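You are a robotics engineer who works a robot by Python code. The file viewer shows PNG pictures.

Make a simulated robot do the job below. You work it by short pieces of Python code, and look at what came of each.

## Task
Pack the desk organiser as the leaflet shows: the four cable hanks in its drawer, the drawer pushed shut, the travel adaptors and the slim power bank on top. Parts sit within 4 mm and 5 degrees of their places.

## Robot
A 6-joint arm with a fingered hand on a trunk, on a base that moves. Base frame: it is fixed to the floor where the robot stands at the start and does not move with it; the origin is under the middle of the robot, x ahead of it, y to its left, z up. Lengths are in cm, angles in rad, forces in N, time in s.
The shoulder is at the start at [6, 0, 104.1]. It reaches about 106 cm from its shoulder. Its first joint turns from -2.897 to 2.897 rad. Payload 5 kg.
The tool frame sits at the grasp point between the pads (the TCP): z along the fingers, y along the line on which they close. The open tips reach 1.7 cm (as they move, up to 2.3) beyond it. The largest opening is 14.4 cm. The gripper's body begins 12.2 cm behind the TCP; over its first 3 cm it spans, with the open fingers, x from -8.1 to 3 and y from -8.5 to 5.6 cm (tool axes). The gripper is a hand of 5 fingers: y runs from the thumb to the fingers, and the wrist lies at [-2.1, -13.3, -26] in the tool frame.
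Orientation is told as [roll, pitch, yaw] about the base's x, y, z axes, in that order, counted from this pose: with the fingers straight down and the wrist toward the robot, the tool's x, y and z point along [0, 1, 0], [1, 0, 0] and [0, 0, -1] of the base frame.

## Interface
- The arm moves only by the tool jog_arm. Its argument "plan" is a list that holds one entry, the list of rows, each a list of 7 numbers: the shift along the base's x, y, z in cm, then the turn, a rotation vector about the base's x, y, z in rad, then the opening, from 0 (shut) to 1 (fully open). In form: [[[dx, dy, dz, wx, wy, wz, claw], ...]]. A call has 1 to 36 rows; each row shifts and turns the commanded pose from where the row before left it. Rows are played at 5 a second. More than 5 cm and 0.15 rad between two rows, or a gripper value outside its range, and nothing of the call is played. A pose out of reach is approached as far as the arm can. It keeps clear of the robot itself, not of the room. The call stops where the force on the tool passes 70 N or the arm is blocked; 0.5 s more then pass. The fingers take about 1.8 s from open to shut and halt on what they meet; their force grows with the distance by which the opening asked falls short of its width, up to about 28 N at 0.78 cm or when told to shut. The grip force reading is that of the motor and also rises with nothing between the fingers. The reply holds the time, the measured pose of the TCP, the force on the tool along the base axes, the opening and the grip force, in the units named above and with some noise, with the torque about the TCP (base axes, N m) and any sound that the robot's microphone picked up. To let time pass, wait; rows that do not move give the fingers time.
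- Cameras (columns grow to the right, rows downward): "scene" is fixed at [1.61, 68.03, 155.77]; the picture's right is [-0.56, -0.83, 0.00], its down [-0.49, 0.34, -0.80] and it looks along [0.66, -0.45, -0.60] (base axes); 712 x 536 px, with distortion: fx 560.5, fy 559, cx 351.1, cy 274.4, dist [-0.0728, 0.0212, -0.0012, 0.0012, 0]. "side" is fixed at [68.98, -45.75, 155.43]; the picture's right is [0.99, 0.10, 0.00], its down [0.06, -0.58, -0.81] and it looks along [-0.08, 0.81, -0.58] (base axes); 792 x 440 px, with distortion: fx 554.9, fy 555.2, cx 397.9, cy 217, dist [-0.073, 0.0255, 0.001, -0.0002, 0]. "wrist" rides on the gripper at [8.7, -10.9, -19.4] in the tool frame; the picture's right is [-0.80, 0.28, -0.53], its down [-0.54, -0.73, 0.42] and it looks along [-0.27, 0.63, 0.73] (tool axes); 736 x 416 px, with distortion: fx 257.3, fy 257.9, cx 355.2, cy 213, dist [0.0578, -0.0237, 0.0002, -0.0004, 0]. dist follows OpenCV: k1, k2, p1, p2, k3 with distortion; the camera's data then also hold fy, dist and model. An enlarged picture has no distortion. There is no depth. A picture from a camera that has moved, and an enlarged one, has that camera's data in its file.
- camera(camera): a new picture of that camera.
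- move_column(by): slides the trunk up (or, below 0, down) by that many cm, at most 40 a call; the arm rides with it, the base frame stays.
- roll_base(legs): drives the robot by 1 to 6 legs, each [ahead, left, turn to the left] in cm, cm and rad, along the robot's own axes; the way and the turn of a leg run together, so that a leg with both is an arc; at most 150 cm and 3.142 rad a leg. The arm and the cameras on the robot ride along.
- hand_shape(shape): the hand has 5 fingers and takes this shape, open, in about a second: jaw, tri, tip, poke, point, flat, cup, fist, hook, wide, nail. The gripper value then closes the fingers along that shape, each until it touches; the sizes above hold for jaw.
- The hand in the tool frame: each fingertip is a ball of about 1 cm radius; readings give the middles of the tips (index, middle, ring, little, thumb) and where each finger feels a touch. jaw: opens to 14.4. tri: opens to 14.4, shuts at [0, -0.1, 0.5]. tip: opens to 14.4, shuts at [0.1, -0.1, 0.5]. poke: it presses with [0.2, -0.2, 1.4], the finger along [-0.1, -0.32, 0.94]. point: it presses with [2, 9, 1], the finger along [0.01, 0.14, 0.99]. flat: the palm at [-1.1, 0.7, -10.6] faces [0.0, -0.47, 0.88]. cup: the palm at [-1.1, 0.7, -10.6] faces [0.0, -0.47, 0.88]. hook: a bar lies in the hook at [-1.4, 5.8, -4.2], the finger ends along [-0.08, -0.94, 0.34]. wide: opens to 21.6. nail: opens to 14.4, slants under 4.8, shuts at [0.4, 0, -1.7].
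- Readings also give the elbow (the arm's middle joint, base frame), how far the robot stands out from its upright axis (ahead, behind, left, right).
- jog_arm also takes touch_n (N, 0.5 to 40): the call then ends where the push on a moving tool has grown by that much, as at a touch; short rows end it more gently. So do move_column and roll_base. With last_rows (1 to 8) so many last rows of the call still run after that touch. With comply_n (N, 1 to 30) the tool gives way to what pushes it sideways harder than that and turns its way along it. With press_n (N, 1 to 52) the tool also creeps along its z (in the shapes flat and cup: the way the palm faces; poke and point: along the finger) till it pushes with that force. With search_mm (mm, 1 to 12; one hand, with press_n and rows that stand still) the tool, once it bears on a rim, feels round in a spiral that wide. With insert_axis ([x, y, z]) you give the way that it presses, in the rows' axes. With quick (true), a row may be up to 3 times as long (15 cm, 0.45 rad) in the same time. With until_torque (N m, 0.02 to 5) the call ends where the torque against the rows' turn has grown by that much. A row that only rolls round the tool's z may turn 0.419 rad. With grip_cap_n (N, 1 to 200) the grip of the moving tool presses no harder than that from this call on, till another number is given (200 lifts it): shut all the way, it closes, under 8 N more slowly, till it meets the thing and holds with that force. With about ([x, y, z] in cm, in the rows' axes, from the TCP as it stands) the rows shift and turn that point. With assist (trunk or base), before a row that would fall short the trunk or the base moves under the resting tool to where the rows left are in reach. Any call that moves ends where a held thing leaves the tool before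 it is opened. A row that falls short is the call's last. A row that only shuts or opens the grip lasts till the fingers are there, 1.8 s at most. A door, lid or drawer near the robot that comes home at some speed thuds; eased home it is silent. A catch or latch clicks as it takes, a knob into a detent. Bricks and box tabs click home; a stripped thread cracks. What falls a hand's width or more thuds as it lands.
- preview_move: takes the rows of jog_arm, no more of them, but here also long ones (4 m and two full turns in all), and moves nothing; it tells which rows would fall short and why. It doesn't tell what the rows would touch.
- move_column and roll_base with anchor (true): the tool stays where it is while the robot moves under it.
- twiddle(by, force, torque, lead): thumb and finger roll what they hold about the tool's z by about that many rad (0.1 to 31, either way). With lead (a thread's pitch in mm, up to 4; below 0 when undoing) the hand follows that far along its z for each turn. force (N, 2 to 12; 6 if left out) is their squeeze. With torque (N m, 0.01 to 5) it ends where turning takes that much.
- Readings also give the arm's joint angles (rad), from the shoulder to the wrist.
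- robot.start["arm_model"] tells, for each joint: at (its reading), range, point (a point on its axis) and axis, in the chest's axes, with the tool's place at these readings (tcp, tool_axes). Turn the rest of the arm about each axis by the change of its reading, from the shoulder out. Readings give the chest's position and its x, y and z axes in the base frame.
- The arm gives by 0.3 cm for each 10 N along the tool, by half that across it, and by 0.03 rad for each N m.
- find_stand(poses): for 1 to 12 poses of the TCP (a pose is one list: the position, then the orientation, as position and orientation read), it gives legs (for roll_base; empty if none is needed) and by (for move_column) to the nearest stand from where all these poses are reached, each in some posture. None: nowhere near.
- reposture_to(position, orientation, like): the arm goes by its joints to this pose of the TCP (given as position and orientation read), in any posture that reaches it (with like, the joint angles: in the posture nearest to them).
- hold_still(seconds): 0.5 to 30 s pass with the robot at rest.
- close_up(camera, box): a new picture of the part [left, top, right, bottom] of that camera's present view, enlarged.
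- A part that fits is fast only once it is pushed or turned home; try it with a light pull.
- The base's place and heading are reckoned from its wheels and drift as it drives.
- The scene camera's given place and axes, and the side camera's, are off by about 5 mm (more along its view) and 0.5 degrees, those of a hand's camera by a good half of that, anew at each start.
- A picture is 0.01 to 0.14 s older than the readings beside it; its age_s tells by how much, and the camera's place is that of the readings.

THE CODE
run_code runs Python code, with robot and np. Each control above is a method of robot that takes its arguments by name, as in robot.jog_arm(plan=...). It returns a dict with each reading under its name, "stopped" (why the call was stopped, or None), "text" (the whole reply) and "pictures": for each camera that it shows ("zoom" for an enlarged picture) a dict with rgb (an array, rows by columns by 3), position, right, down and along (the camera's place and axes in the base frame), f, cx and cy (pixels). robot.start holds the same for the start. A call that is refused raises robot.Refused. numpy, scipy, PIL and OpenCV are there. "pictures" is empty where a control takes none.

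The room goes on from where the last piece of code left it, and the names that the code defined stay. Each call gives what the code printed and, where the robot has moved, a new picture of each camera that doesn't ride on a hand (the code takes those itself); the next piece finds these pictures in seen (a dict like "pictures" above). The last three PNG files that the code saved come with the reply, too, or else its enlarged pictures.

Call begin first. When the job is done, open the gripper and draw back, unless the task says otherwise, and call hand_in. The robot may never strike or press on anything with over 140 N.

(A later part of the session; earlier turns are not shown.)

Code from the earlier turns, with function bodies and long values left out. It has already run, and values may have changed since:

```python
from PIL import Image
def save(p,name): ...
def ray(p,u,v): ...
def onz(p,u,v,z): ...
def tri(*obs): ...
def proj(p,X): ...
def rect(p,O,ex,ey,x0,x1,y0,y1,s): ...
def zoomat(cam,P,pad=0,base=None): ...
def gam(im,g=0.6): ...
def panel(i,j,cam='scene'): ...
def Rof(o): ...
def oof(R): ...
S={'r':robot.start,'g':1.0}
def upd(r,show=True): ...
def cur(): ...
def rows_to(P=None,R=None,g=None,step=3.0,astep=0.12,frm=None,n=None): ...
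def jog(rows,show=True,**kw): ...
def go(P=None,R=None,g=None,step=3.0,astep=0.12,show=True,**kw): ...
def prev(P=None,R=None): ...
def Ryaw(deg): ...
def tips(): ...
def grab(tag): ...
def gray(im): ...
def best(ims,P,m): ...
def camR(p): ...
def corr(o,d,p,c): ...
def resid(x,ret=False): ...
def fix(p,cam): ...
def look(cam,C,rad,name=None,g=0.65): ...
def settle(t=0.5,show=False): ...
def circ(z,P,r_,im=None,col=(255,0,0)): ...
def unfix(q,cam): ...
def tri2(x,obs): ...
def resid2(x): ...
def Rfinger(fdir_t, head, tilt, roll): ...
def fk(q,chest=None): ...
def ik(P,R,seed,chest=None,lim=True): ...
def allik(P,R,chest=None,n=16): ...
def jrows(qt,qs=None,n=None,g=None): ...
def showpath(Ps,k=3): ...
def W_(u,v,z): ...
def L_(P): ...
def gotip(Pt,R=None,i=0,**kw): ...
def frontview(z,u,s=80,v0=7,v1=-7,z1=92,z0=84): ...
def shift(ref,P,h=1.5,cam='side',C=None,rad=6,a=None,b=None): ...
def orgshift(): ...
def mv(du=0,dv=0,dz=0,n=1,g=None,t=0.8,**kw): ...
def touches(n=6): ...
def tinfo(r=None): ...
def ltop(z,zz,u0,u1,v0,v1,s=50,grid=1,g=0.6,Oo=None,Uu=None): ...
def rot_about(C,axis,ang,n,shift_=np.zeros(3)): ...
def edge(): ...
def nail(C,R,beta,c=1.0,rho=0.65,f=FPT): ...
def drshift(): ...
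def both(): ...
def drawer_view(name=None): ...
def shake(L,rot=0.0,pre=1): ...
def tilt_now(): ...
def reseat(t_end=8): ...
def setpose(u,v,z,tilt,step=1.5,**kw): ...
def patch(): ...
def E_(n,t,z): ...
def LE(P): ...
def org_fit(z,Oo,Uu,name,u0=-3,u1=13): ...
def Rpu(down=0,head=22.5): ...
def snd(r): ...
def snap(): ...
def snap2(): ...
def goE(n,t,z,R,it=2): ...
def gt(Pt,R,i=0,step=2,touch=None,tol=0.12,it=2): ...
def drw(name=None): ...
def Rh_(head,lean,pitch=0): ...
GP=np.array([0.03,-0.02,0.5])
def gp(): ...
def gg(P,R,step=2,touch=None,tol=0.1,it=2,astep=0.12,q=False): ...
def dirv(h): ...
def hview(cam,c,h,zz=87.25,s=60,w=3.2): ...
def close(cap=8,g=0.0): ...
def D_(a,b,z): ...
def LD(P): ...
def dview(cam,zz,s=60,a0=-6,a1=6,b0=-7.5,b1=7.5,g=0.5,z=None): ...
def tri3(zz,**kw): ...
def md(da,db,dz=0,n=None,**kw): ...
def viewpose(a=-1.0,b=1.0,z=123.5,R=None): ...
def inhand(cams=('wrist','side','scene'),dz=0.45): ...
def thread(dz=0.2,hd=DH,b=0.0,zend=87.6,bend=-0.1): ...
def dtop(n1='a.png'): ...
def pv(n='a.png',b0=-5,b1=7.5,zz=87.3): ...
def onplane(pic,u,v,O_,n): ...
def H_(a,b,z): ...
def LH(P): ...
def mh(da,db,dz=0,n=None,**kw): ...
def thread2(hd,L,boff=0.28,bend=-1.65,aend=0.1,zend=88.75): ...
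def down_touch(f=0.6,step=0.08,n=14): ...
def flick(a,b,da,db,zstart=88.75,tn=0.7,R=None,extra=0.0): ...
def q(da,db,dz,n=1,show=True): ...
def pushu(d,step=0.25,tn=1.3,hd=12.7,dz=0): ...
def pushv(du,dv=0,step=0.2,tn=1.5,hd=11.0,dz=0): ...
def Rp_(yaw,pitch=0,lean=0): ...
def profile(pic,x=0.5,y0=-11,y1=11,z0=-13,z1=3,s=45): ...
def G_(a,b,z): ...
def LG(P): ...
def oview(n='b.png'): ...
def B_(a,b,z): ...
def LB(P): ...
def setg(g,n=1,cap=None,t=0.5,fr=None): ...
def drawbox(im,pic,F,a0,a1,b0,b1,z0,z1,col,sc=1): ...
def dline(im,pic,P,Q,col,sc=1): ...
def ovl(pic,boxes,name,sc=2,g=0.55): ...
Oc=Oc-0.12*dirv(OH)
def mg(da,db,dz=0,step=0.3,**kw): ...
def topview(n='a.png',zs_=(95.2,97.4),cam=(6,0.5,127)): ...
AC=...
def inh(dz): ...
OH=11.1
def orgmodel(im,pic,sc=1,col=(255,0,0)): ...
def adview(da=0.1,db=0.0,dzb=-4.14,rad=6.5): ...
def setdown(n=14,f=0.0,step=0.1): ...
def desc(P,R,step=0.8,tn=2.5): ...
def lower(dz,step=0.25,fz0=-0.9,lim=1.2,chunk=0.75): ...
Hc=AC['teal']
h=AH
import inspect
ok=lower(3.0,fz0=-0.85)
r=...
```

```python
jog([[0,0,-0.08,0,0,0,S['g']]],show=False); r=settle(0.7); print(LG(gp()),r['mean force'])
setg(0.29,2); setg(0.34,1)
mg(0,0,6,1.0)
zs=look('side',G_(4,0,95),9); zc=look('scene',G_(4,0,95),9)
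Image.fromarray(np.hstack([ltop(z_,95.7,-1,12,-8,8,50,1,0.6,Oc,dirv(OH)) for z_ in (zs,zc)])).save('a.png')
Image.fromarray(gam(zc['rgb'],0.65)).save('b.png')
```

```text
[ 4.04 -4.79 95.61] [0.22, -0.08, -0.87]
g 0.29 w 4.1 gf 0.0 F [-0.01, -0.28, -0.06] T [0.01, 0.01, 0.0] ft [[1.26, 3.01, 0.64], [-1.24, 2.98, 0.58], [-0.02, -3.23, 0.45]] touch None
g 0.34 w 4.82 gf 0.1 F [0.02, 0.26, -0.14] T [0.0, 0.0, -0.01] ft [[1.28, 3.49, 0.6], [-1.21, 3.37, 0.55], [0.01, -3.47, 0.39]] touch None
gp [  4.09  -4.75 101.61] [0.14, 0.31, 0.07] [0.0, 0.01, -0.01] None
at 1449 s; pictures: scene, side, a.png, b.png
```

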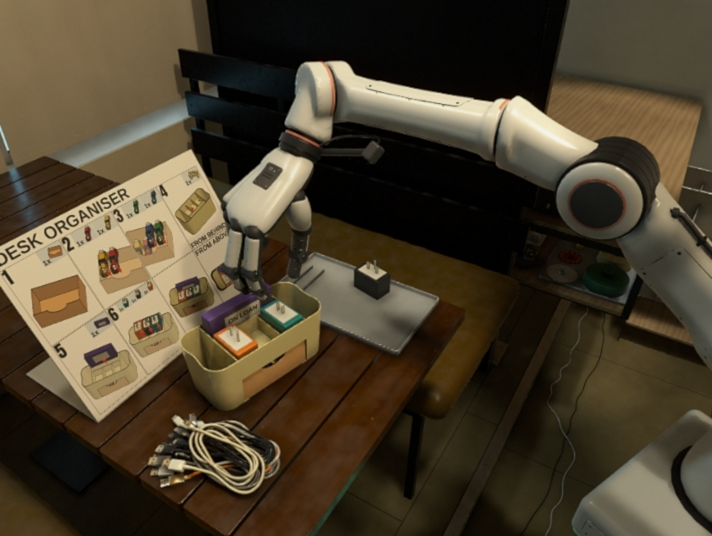

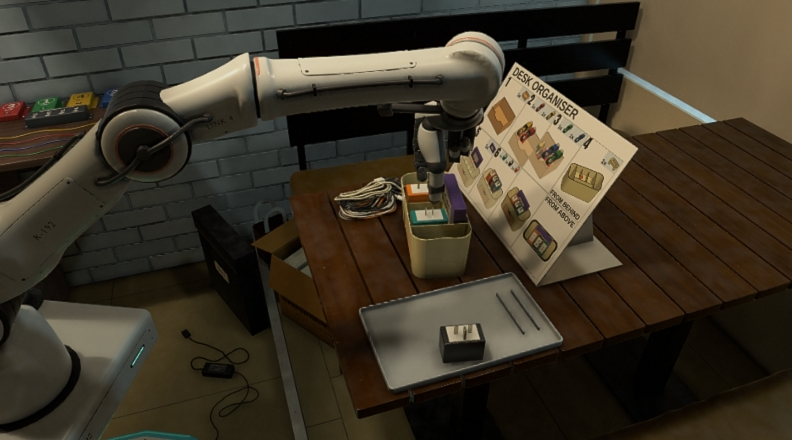

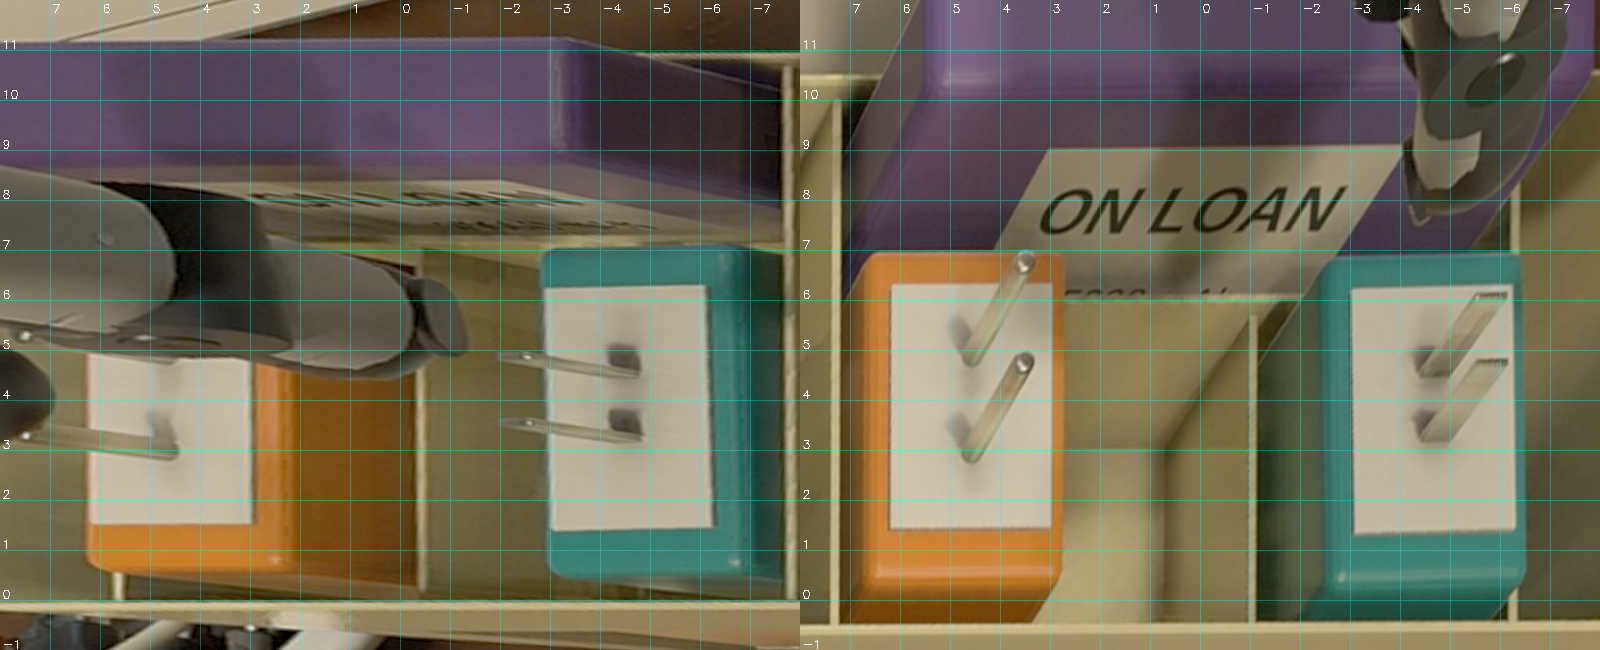

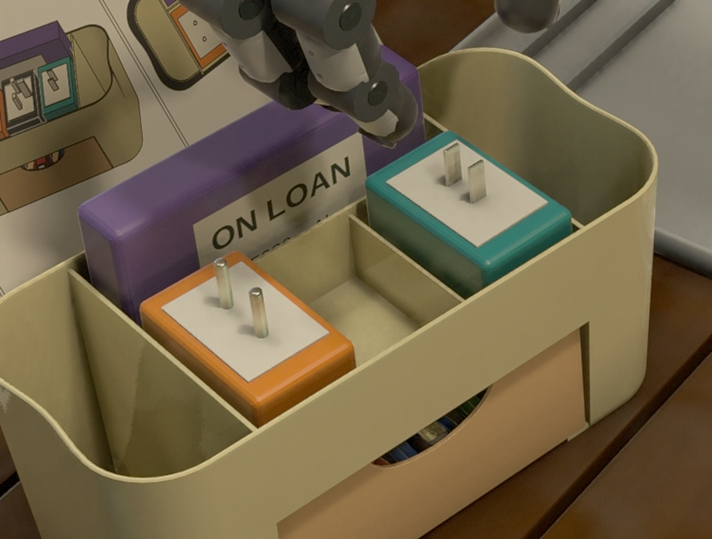

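```python
mg(-1,0,5,1.5)
print(AC, h, Hc, GP)
Hc=np.array([*AC['black'][:2],0.]); h=11.4
zs=look('side',H_(0,0,90),6); zc=look('scene',H_(0,0,90),6)
Image.fromarray(np.hstack([ltop(z_,90.37,-4.5,4.5,-4.5,4.5,70,1,0.55,Hc,dirv(h)) for z_ in (zs,zc)])).save('a.png')
z=robot.close_up(camera='side',box=[510,205,580,275])['pictures']['zoom']; Image.fromarray(gam(z['rgb'],0.7)).save('b.png')
z=robot.close_up(camera='scene',box=[115,295,195,365])['pictures']['zoom']; Image.fromarray(gam(z['rgb'],0.7)).save('c.png')
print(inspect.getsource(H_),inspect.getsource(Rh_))
```

```text
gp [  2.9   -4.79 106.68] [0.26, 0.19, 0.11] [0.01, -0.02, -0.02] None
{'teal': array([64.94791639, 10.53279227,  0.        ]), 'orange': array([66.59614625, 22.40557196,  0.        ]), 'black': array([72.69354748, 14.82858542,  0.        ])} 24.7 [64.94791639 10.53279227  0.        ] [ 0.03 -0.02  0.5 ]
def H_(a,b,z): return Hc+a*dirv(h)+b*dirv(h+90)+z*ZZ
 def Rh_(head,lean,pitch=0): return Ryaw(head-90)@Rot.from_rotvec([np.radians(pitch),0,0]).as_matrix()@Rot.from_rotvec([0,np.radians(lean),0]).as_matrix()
at 1451 s; pictures: scene, side, a.png, b.png, c.png
```

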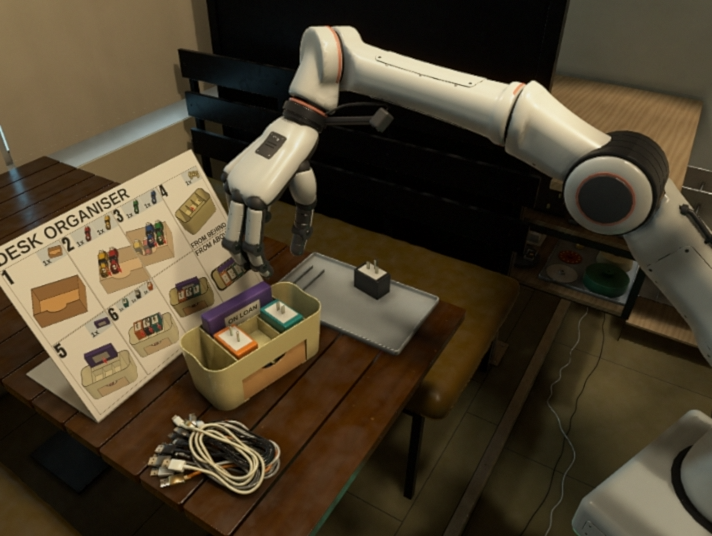

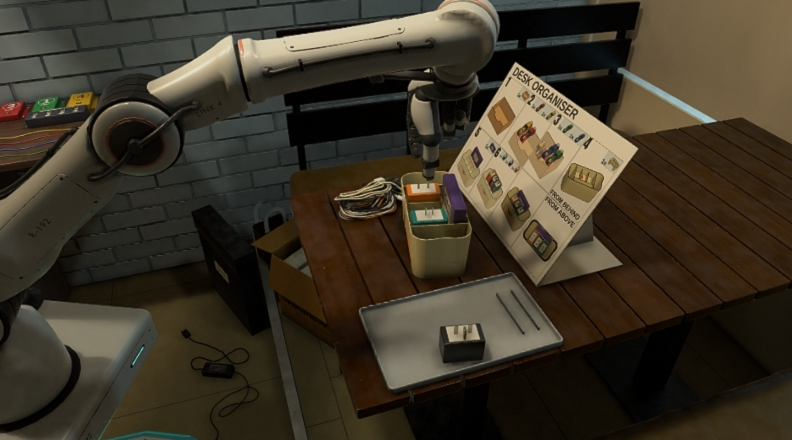

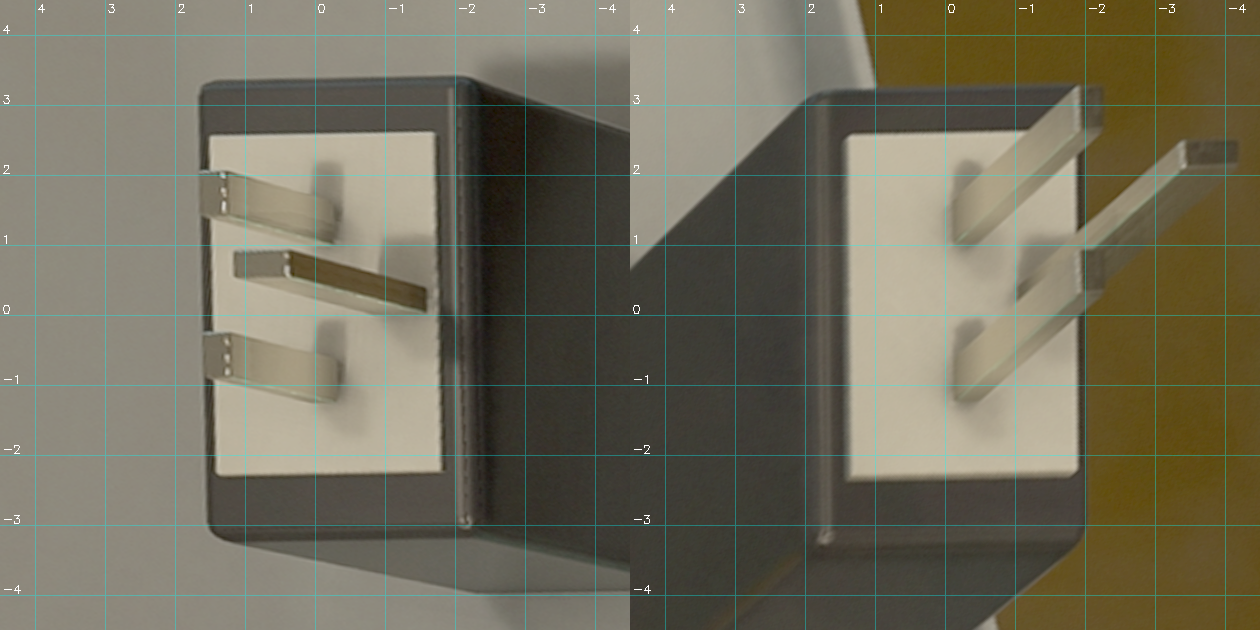

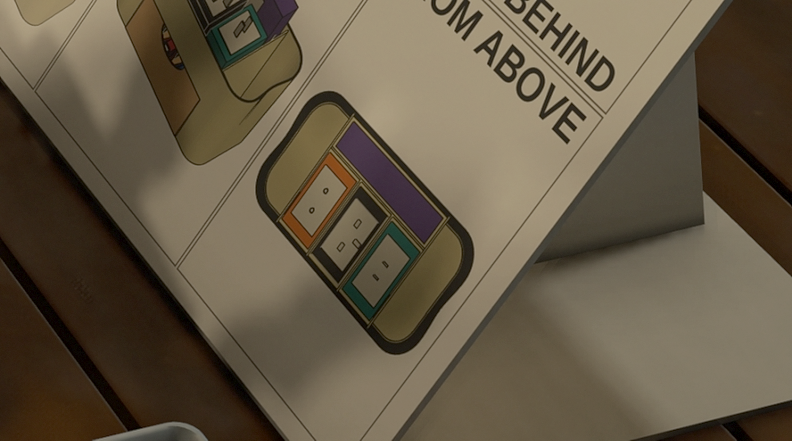

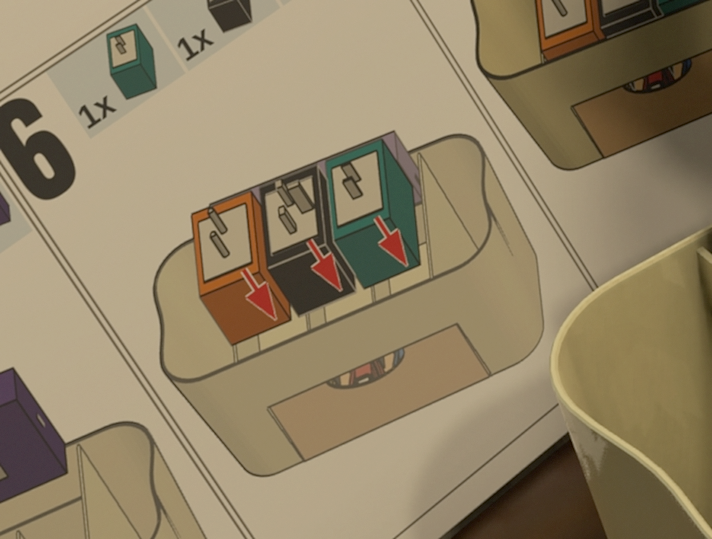

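```python
Hc=H_(0.14,-0.17,0); h=12.1; AC['black']=Hc.copy()
RN=Rh_(h+180,0)
rows=rows_to(H_(0,-0.8,106)-RN@GP,RN,0.19,2.5,0.1)
print(robot.preview_move(plan=[rows])['text'][:400])
jog(rows,show=False); settle()
ok=desc(H_(0,-0.8,94.6),RN,step=1.0); print(ok, LH(gp()))
zw=look('wrist',H_(0,0,91.5),6); zs=look('side',H_(0,0,92),6,'b.png'); zc=look('scene',H_(0,0,92),6,'c.png')
Image.fromarray(np.hstack([ltop(zw,zz_,-4.5,4.5,-4.5,4.5,70,1,0.55,Hc,dirv(h)) for zz_ in (90.37,92.2)])).save('a.png')
print([LH(t) for t in tips()])
```

```text
would fall short: row 11 (row 11: the arm is stretched; short by 1.2 cm and 0.0 rad; the last pose is in reach with the trunk moved by 5.0 cm; with assist the robot looks for a place from which the rows are in reach)
fingertips at the last pose, as now bent (base frame): [[71.1, 17.0, 105.9], [73.5, 17.5, 105.9], [76.7, 13.7, 114.4], [78.3, 13.8, 115.3], [73.8, 10.5, 106.1]]
gp [72.97 14.02 94.66] local [  6.06 -29.83  94.66] F [-0.06, -0.05, -0.24] w 2.87
True [-0.03 -0.67 94.66]
[array([-1.17,  1.78, 94.56]), array([ 1.21,  1.75, 94.57]), array([  3.72,  -1.66, 103.01]), array([  5.26,  -1.89, 103.88]), array([ 0.  , -3.16, 94.82])]
at 1461 s; pictures: scene, side, b.png, c.png, a.png
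```

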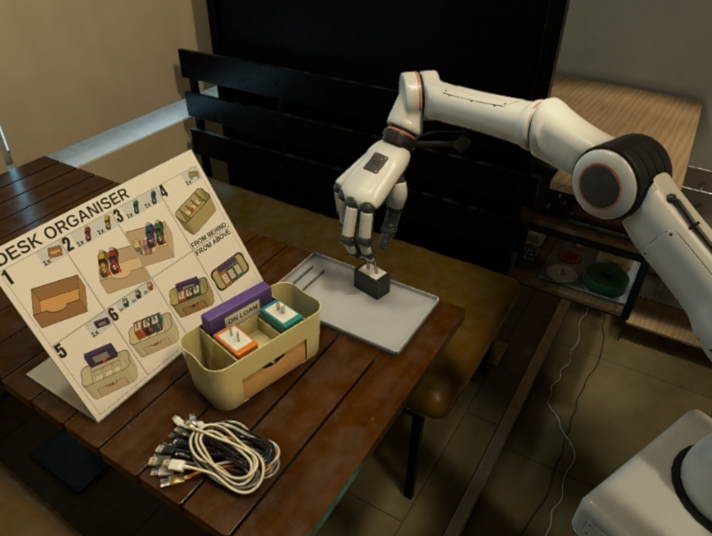

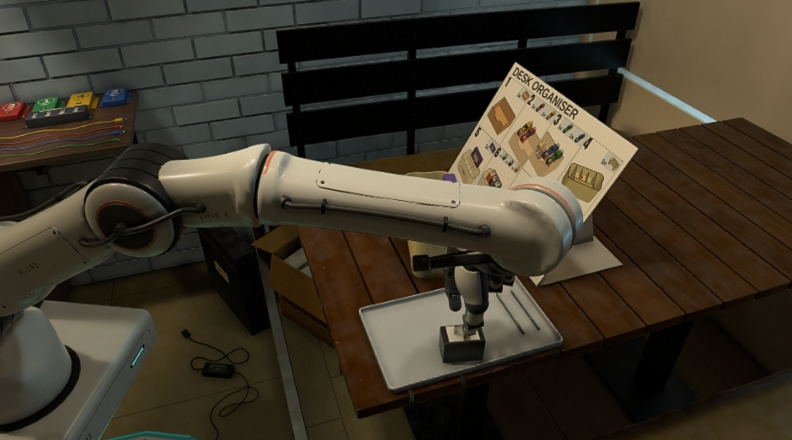

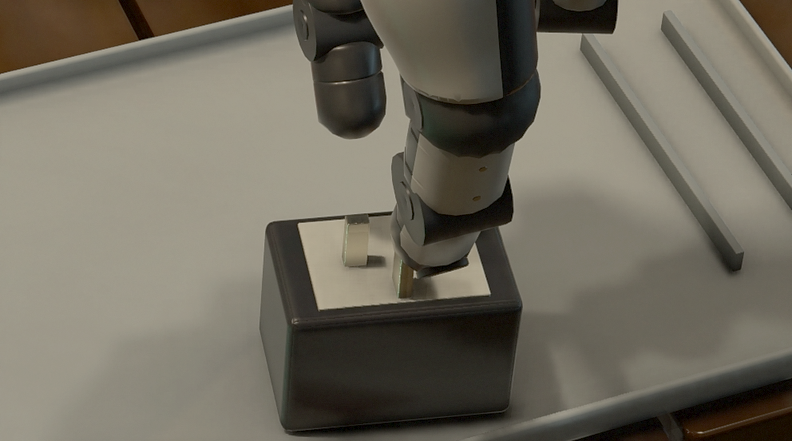

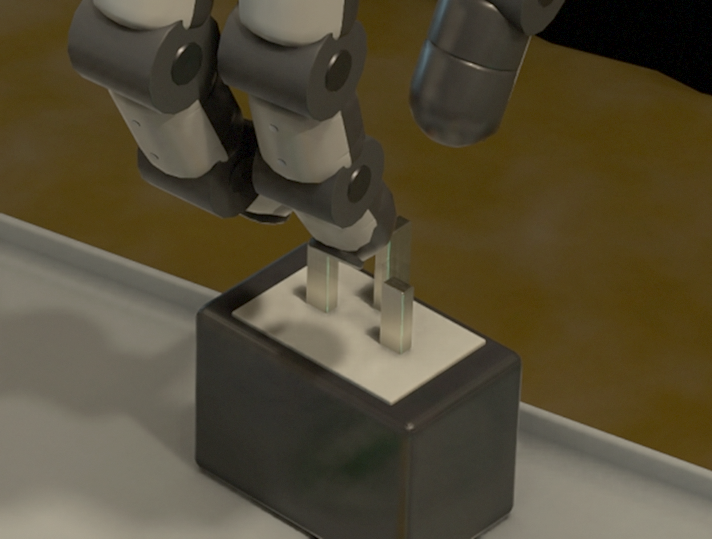

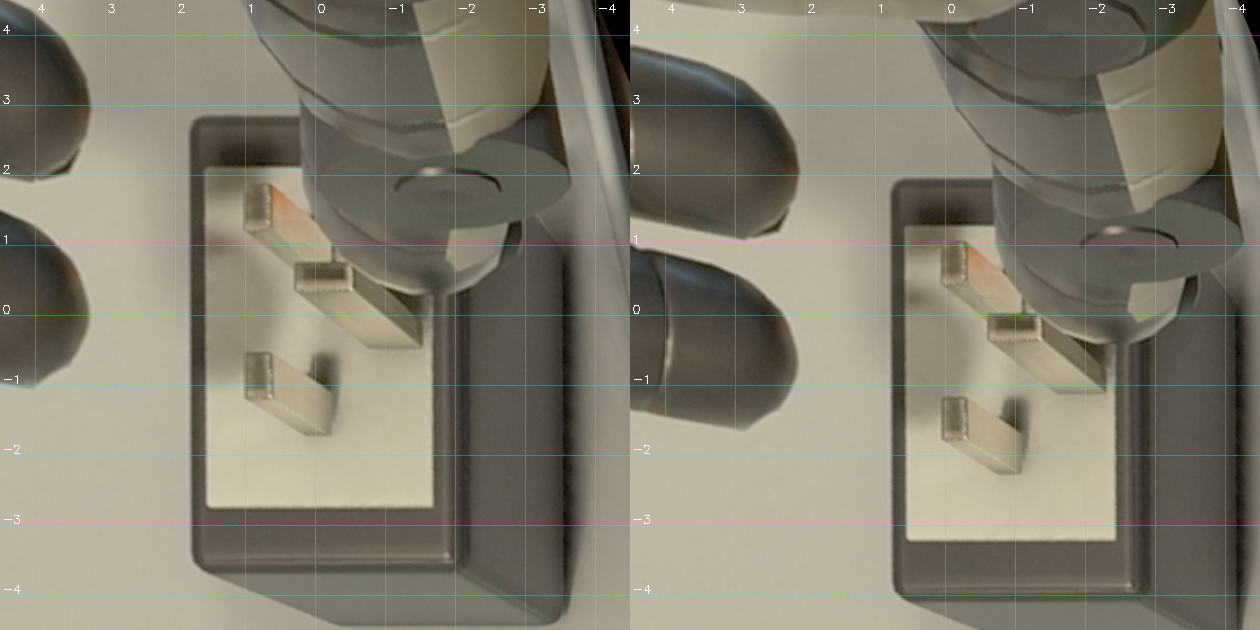

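```python
ok=desc(H_(-0.3,-0.68,93.6),RN,step=0.5); 
ok=ok and desc(H_(-0.3,-0.68,91.7),RN,step=0.4); print(ok, LH(gp()))
zw=look('wrist',H_(0,0,91.5),6); zs=look('side',H_(0,0,91),5,'b.png'); zc=look('scene',H_(0,0,91),5,'c.png')
Image.fromarray(np.hstack([ltop(zw,zz_,-4.5,4.5,-4.5,4.5,70,1,0.55,Hc,dirv(h)) for zz_ in (90.37,91.7)])).save('a.png')
print([LH(t) for t in tips()], S['r'].get('touch'))
```

```text
gp [72.72 13.9  93.55] local [  5.78 -29.9   93.55] F [-0.02, 0.15, -0.37] w 2.87
gp [72.73 14.02 91.74] local [  5.82 -29.78  91.74] F [-0.48, -0.02, -0.13] w 2.87
True [-0.27 -0.63 91.74]
[array([-1.4 ,  1.83, 91.63]), array([ 0.96,  1.8 , 91.64]), array([  3.49,  -1.56, 100.1 ]), array([  5.02,  -1.78, 100.98]), array([-0.22, -3.11, 91.92])] None
at 1464 s; pictures: scene, side, b.png, c.png, a.png
```

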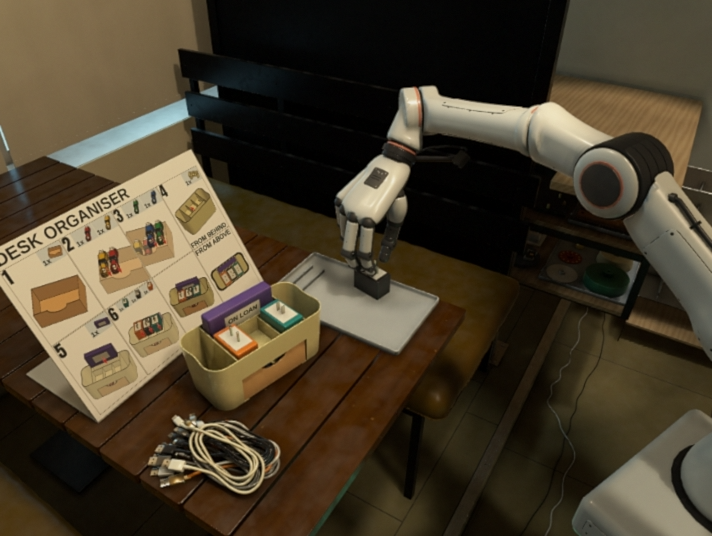

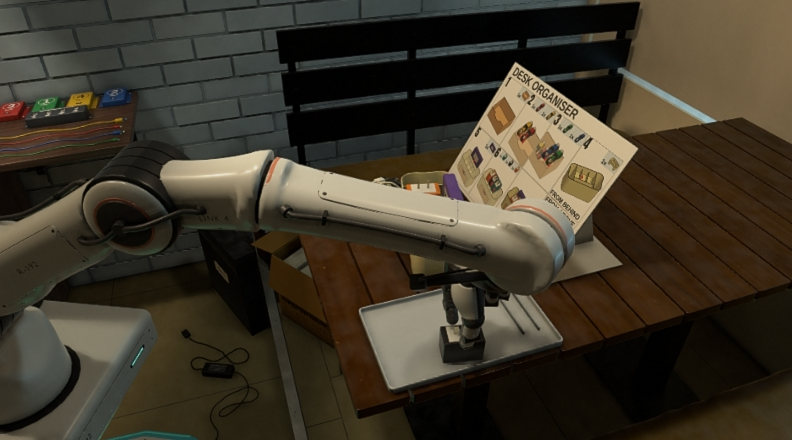

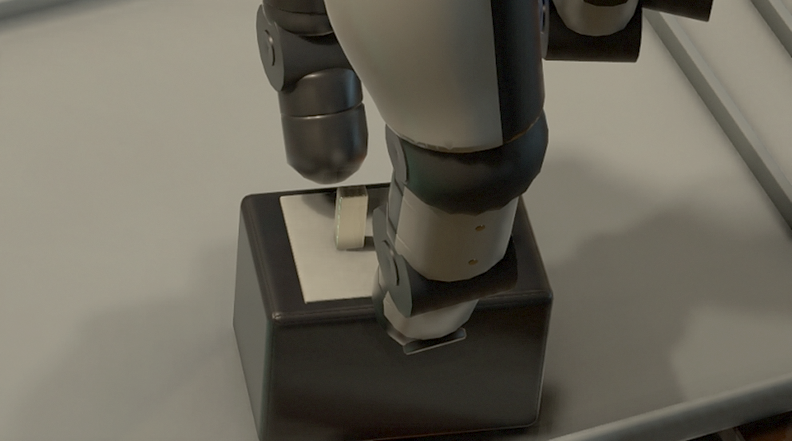

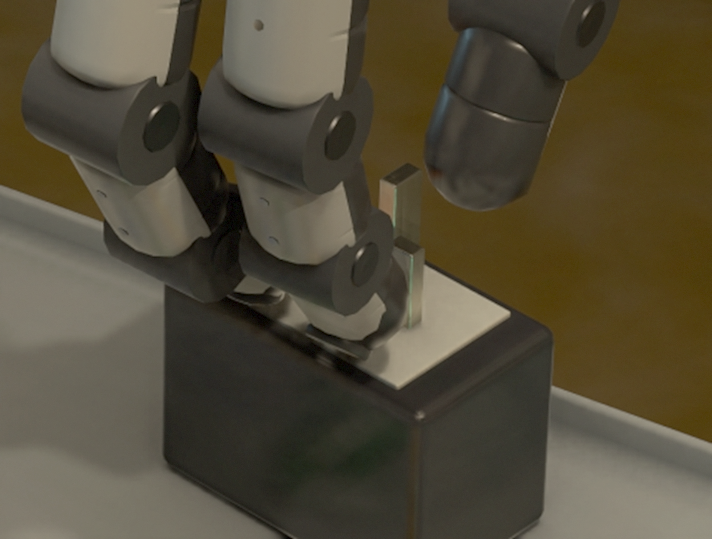

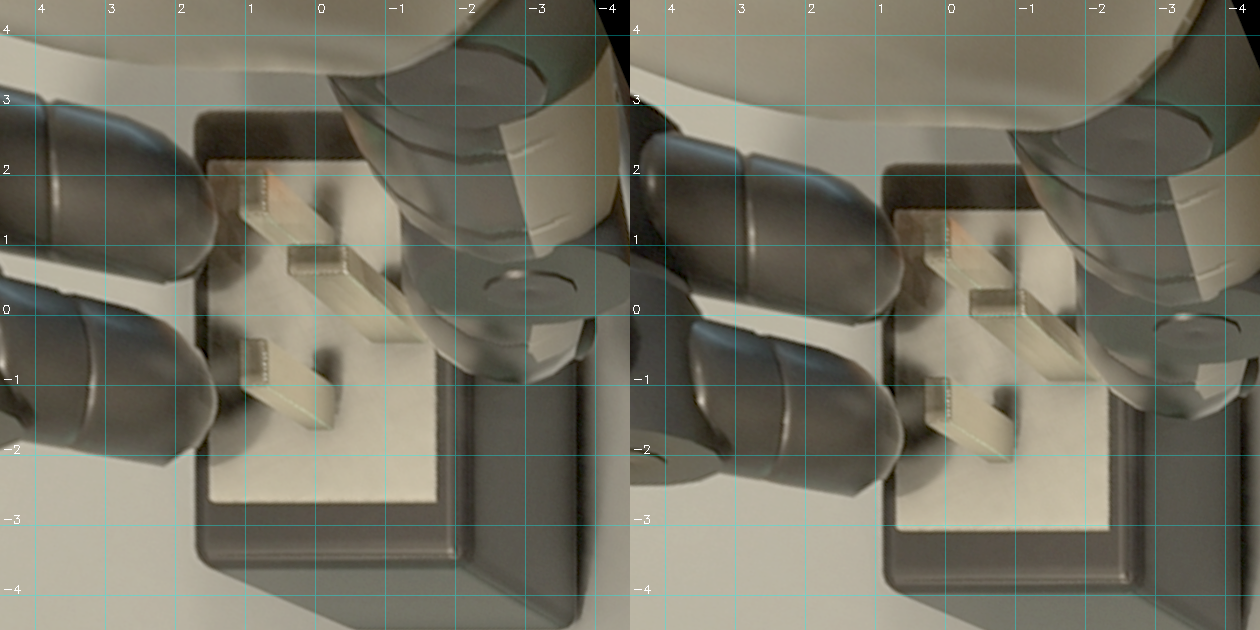

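```python
mh(0.03,-0.02,-0.15)
setg(0.15,1,cap=3); setg(0.06,3,cap=3)
setg(0.0,1,cap=8); setg(0.0,1,cap=13)
zw=look('wrist',H_(0,0,91.5),6); zs=look('side',H_(0,0,91),5,'b.png'); zc=look('scene',H_(0,0,91),5,'c.png')
Image.fromarray(np.hstack([ltop(zw,zz_,-4.5,4.5,-4.5,4.5,70,1,0.55,Hc,dirv(h)) for zz_ in (90.37,91.7)])).save('a.png')
print(LH(gp()),[LH(t) for t in tips()], S['r'].get('touch'))
```

```text
gp [-0.35 -0.65 91.62] [-0.11, 0.19, 0.06] None None
g 0.15 w 2.28 gf 0.1 F [0.19, -0.35, -0.01] T [0.01, 0.02, -0.01] ft [[1.25, 2.12, 0.55], [-1.21, 2.09, 0.59], [0.05, -2.12, 0.41]] touch None
g 0.06 w 1.65 gf 3.3 F [0.07, -0.04, -0.09] T [0.02, 0.01, 0.02] ft [[1.23, 1.8, 0.58], [-1.18, 1.79, 0.49], [-0.01, -1.82, 0.39]] touch [[1.22, 0.85, 0.6], [-1.17, 0.88, 0.51], None, None, [-0.02, -0.8, 0.37]]
g 0.0 w 0.74 gf 3.7 F [0.14, 0.07, -0.1] T [0.01, -0.02, 0.02] ft [[1.09, 1.19, 0.48], [-1.24, 1.27, 0.55], [-0.06, -0.99, 0.31]] touch None
g 0.0 w 0.37 gf 5.6 F [0.04, -0.22, 0.06] T [0.02, -0.04, 0.03] ft [[1.09, 1.08, 0.47], [-1.18, 1.17, 0.49], [0.02, -0.85, 0.27]] touch [None, [-0.66, 0.55, 0.46], None, None, [-0.23, -0.09, 0.19]]
[-0.34 -0.64 91.62] [array([-1.41,  0.46, 91.65]), array([ 0.86,  0.55, 91.62]), array([  3.2 ,  -1.15, 101.41]), array([  5.07,  -1.42, 102.06]), array([-0.33, -1.47, 91.85])] [None, [-0.66, 0.55, 0.46], None, None, [-0.23, -0.09, 0.19]]
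at 1472 s; pictures: scene, side, b.png, c.png, a.png
```

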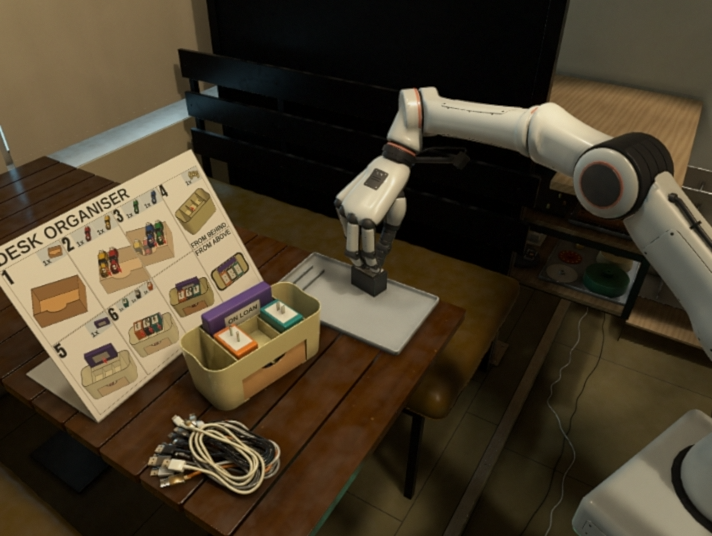

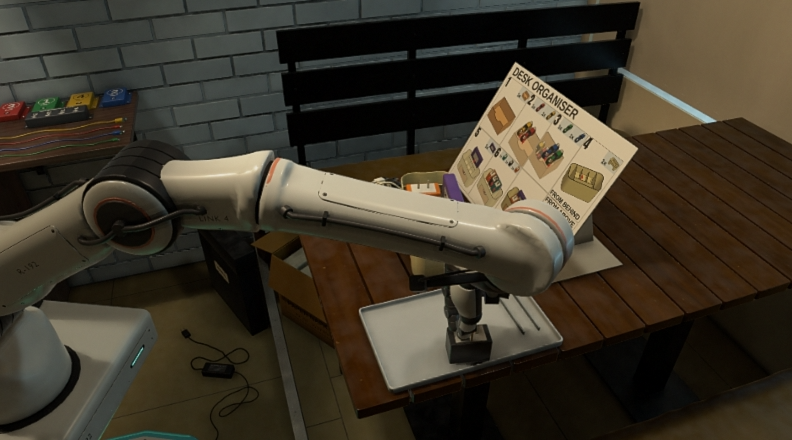

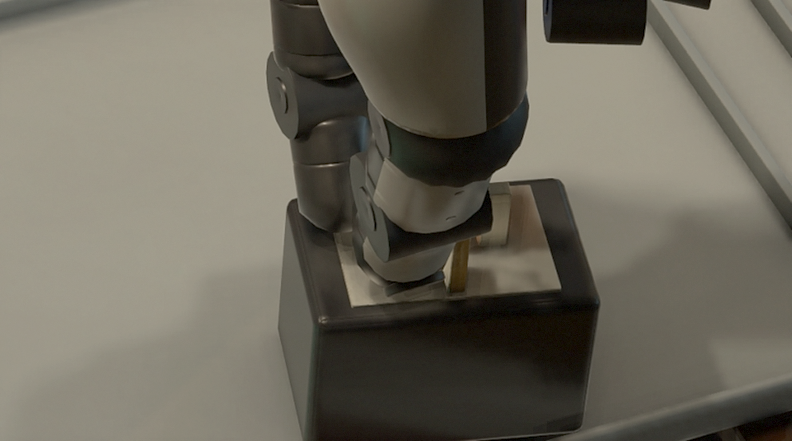

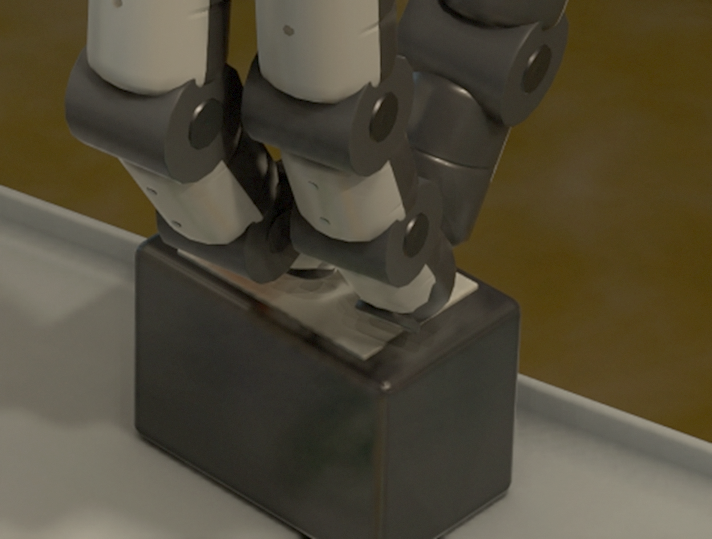

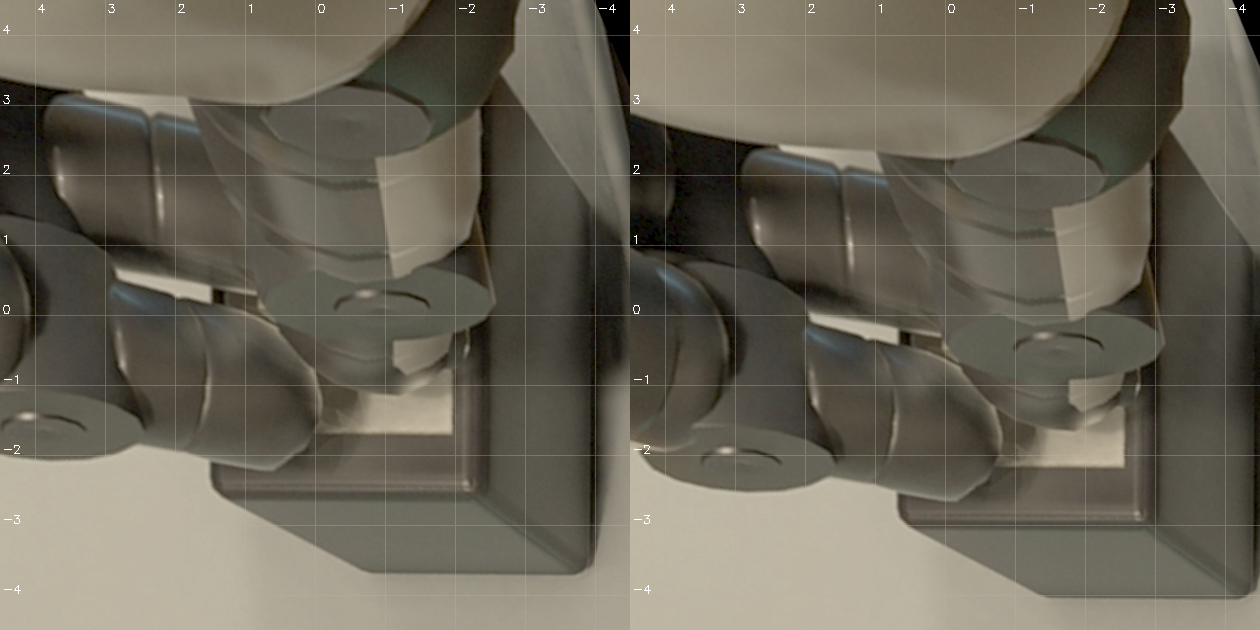

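```python
setg(0.19,4,cap=3)
mh(0,0,5,n=6)
r=upd(robot.hand_shape(shape='tip'),False); print(r['text'][:600])
S['g']=1.0
setg(0.19,4,cap=3)
print([LH(t) for t in tips()])
zw=look('wrist',H_(0.7,0,91.5),6); zs=look('side',H_(0,0,95),8,'b.png'); zc=look('scene',H_(0,0,95),8,'c.png')
Image.fromarray(np.hstack([ltop(z_,90.37,-4,5,-4,4,62,1,0.55,Hc,dirv(h)) for z_ in (zw,zs,zc)])).save('a.png')
```

```text
g 0.19 w 2.86 gf 0.0 F [-0.38, 0.08, 0.15] T [0.02, -0.01, -0.02] ft [[1.14, 2.29, 0.5], [-1.14, 2.28, 0.5], [0.0, -2.38, 0.38]] touch None
gp [-0.17 -0.63 96.55] [-0.12, 0.08, 0.02] None None
clock: 1478.0
position: [72.86, 14.06, 97.06]
orientation: [0.005, 0.003, 1.784]
ft_force: [0.7, 0.1, 0.5]
wrist_torque: [0.02, 0.05, 0.01]
width: 14.06
grip_force: 0.1
shape: tip
fingertips: [[0.04, 8.04, 0.37], [-1.32, -0.74, -6.14], [-3.54, -1.0, -7.92], [-5.21, -1.12, -8.78], [0.01, -8.19, 0.32]]
joint angles: [-0.023, 0.911, 0.0, 0.738, -0.023, 1.983, -2.421]
elbow: [36.26, 0.55, 122.61]
trunk travel left (down, up): [-45.0, 14.0]
robot x, y, heading: [0.06, 0.18, -0.004]
stands out: [84.5, 31.9, 31.9, 31.9]
chest position: [0.1, 0.01, 104.01]
chest axes: [[1.0, 0.0, -0.0018], [0.0, 1.0, 
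g 0.19 w 2.7 gf 0.1 F [0.01, 0.09, 0.25] T [0.01, 0.01, -0.02] ft [[0.08, 2.48, 0.6], [-1.22, -0.44, -6.68], [0.01, -2.49, 0.54]] touch None
[array([-0.23,  1.87, 96.44]), array([  1.12,  -1.03, 103.73]), array([  3.45,  -1.58, 104.96]), array([  5.13,  -1.82, 105.82]), array([-0.15, -3.1 , 96.52])]
at 1484 s; pictures: scene, side, b.png, c.png, a.png
```

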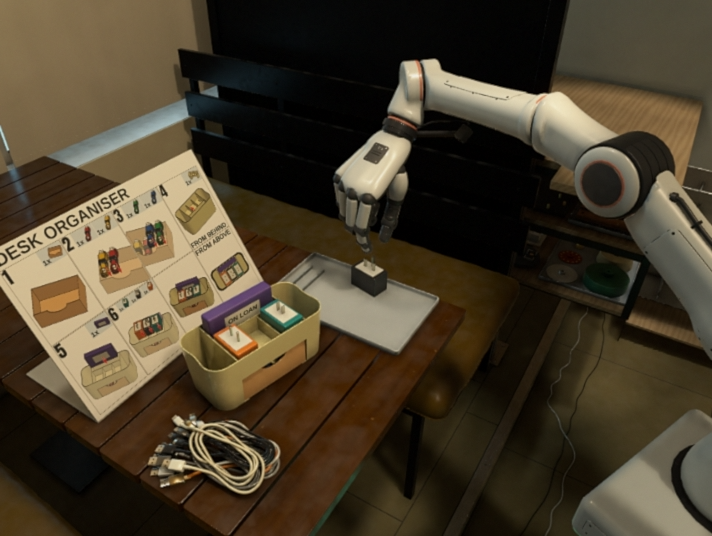

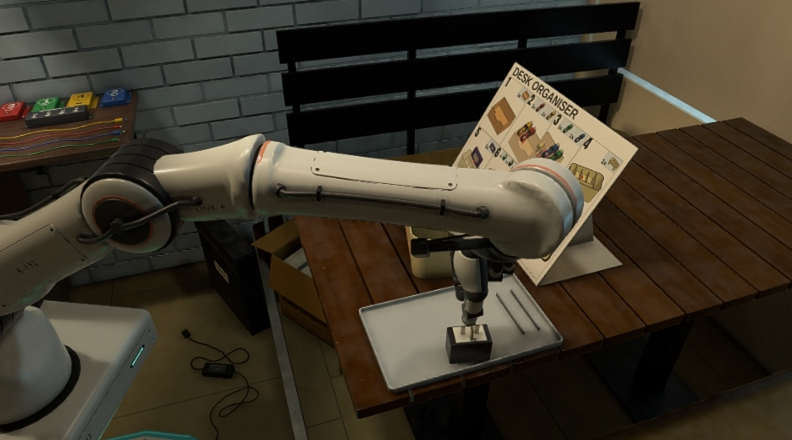

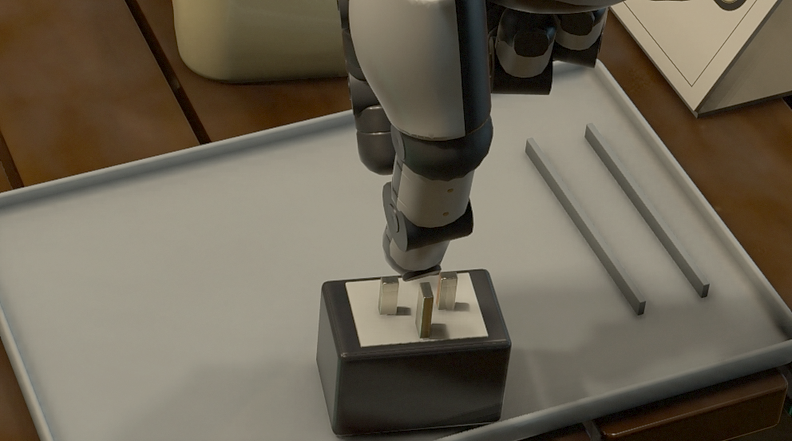

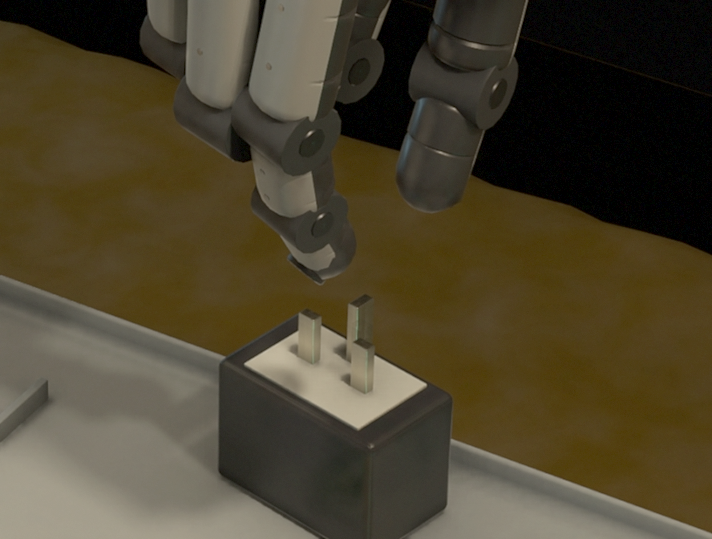

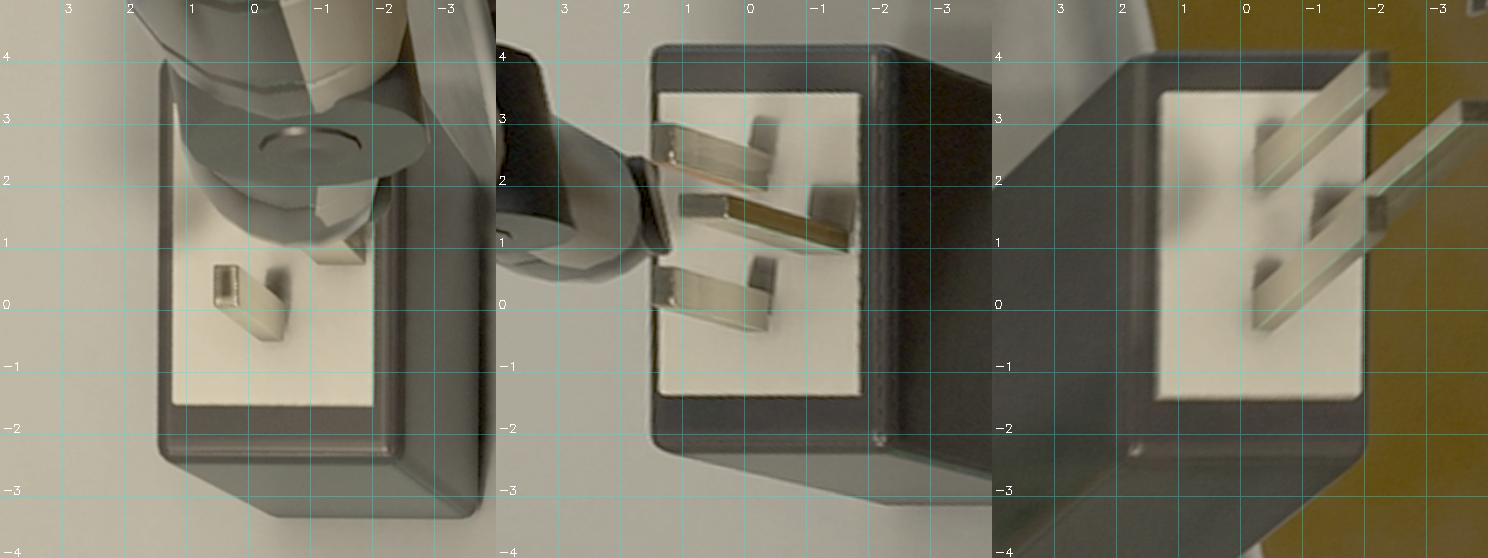

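```python
Hc=H_(0.95,-0.33,0); AC['black']=Hc.copy()
ok=desc(H_(0,-0.8,94.2),RN,step=0.6)
ok=ok and desc(H_(0,-0.8,91.65),RN,step=0.4); print(ok, LH(gp()))
zw=look('wrist',H_(0,0,91.5),6); zs=look('side',H_(0,0,91),5,'b.png'); zc=look('scene',H_(0,0,91),5,'c.png')
Image.fromarray(np.hstack([ltop(zw,zz_,-4.5,4.5,-4.5,4.5,70,1,0.55,Hc,dirv(h)) for zz_ in (90.37,91.6)])).save('a.png')
print([LH(t) for t in tips()], S['r'].get('touch'))
```

```text
gp [73.92 13.58 94.28] local [  6.88 -30.47  94.28] F [0.09, 0.3, 0.06] w 2.7
gp [73.97 13.79 91.64] local [  6.98 -30.27  91.64] F [-0.1, 0.28, 0.05] w 2.7
True [-0.06 -0.78 91.64]
[array([-0.11,  1.71, 91.53]), array([ 1.24, -1.16, 98.81]), array([  3.58,  -1.72, 100.04]), array([  5.26,  -1.97, 100.9 ]), array([-0.03, -3.25, 91.61])] None
at 1489 s; pictures: scene, side, b.png, c.png, a.png
```

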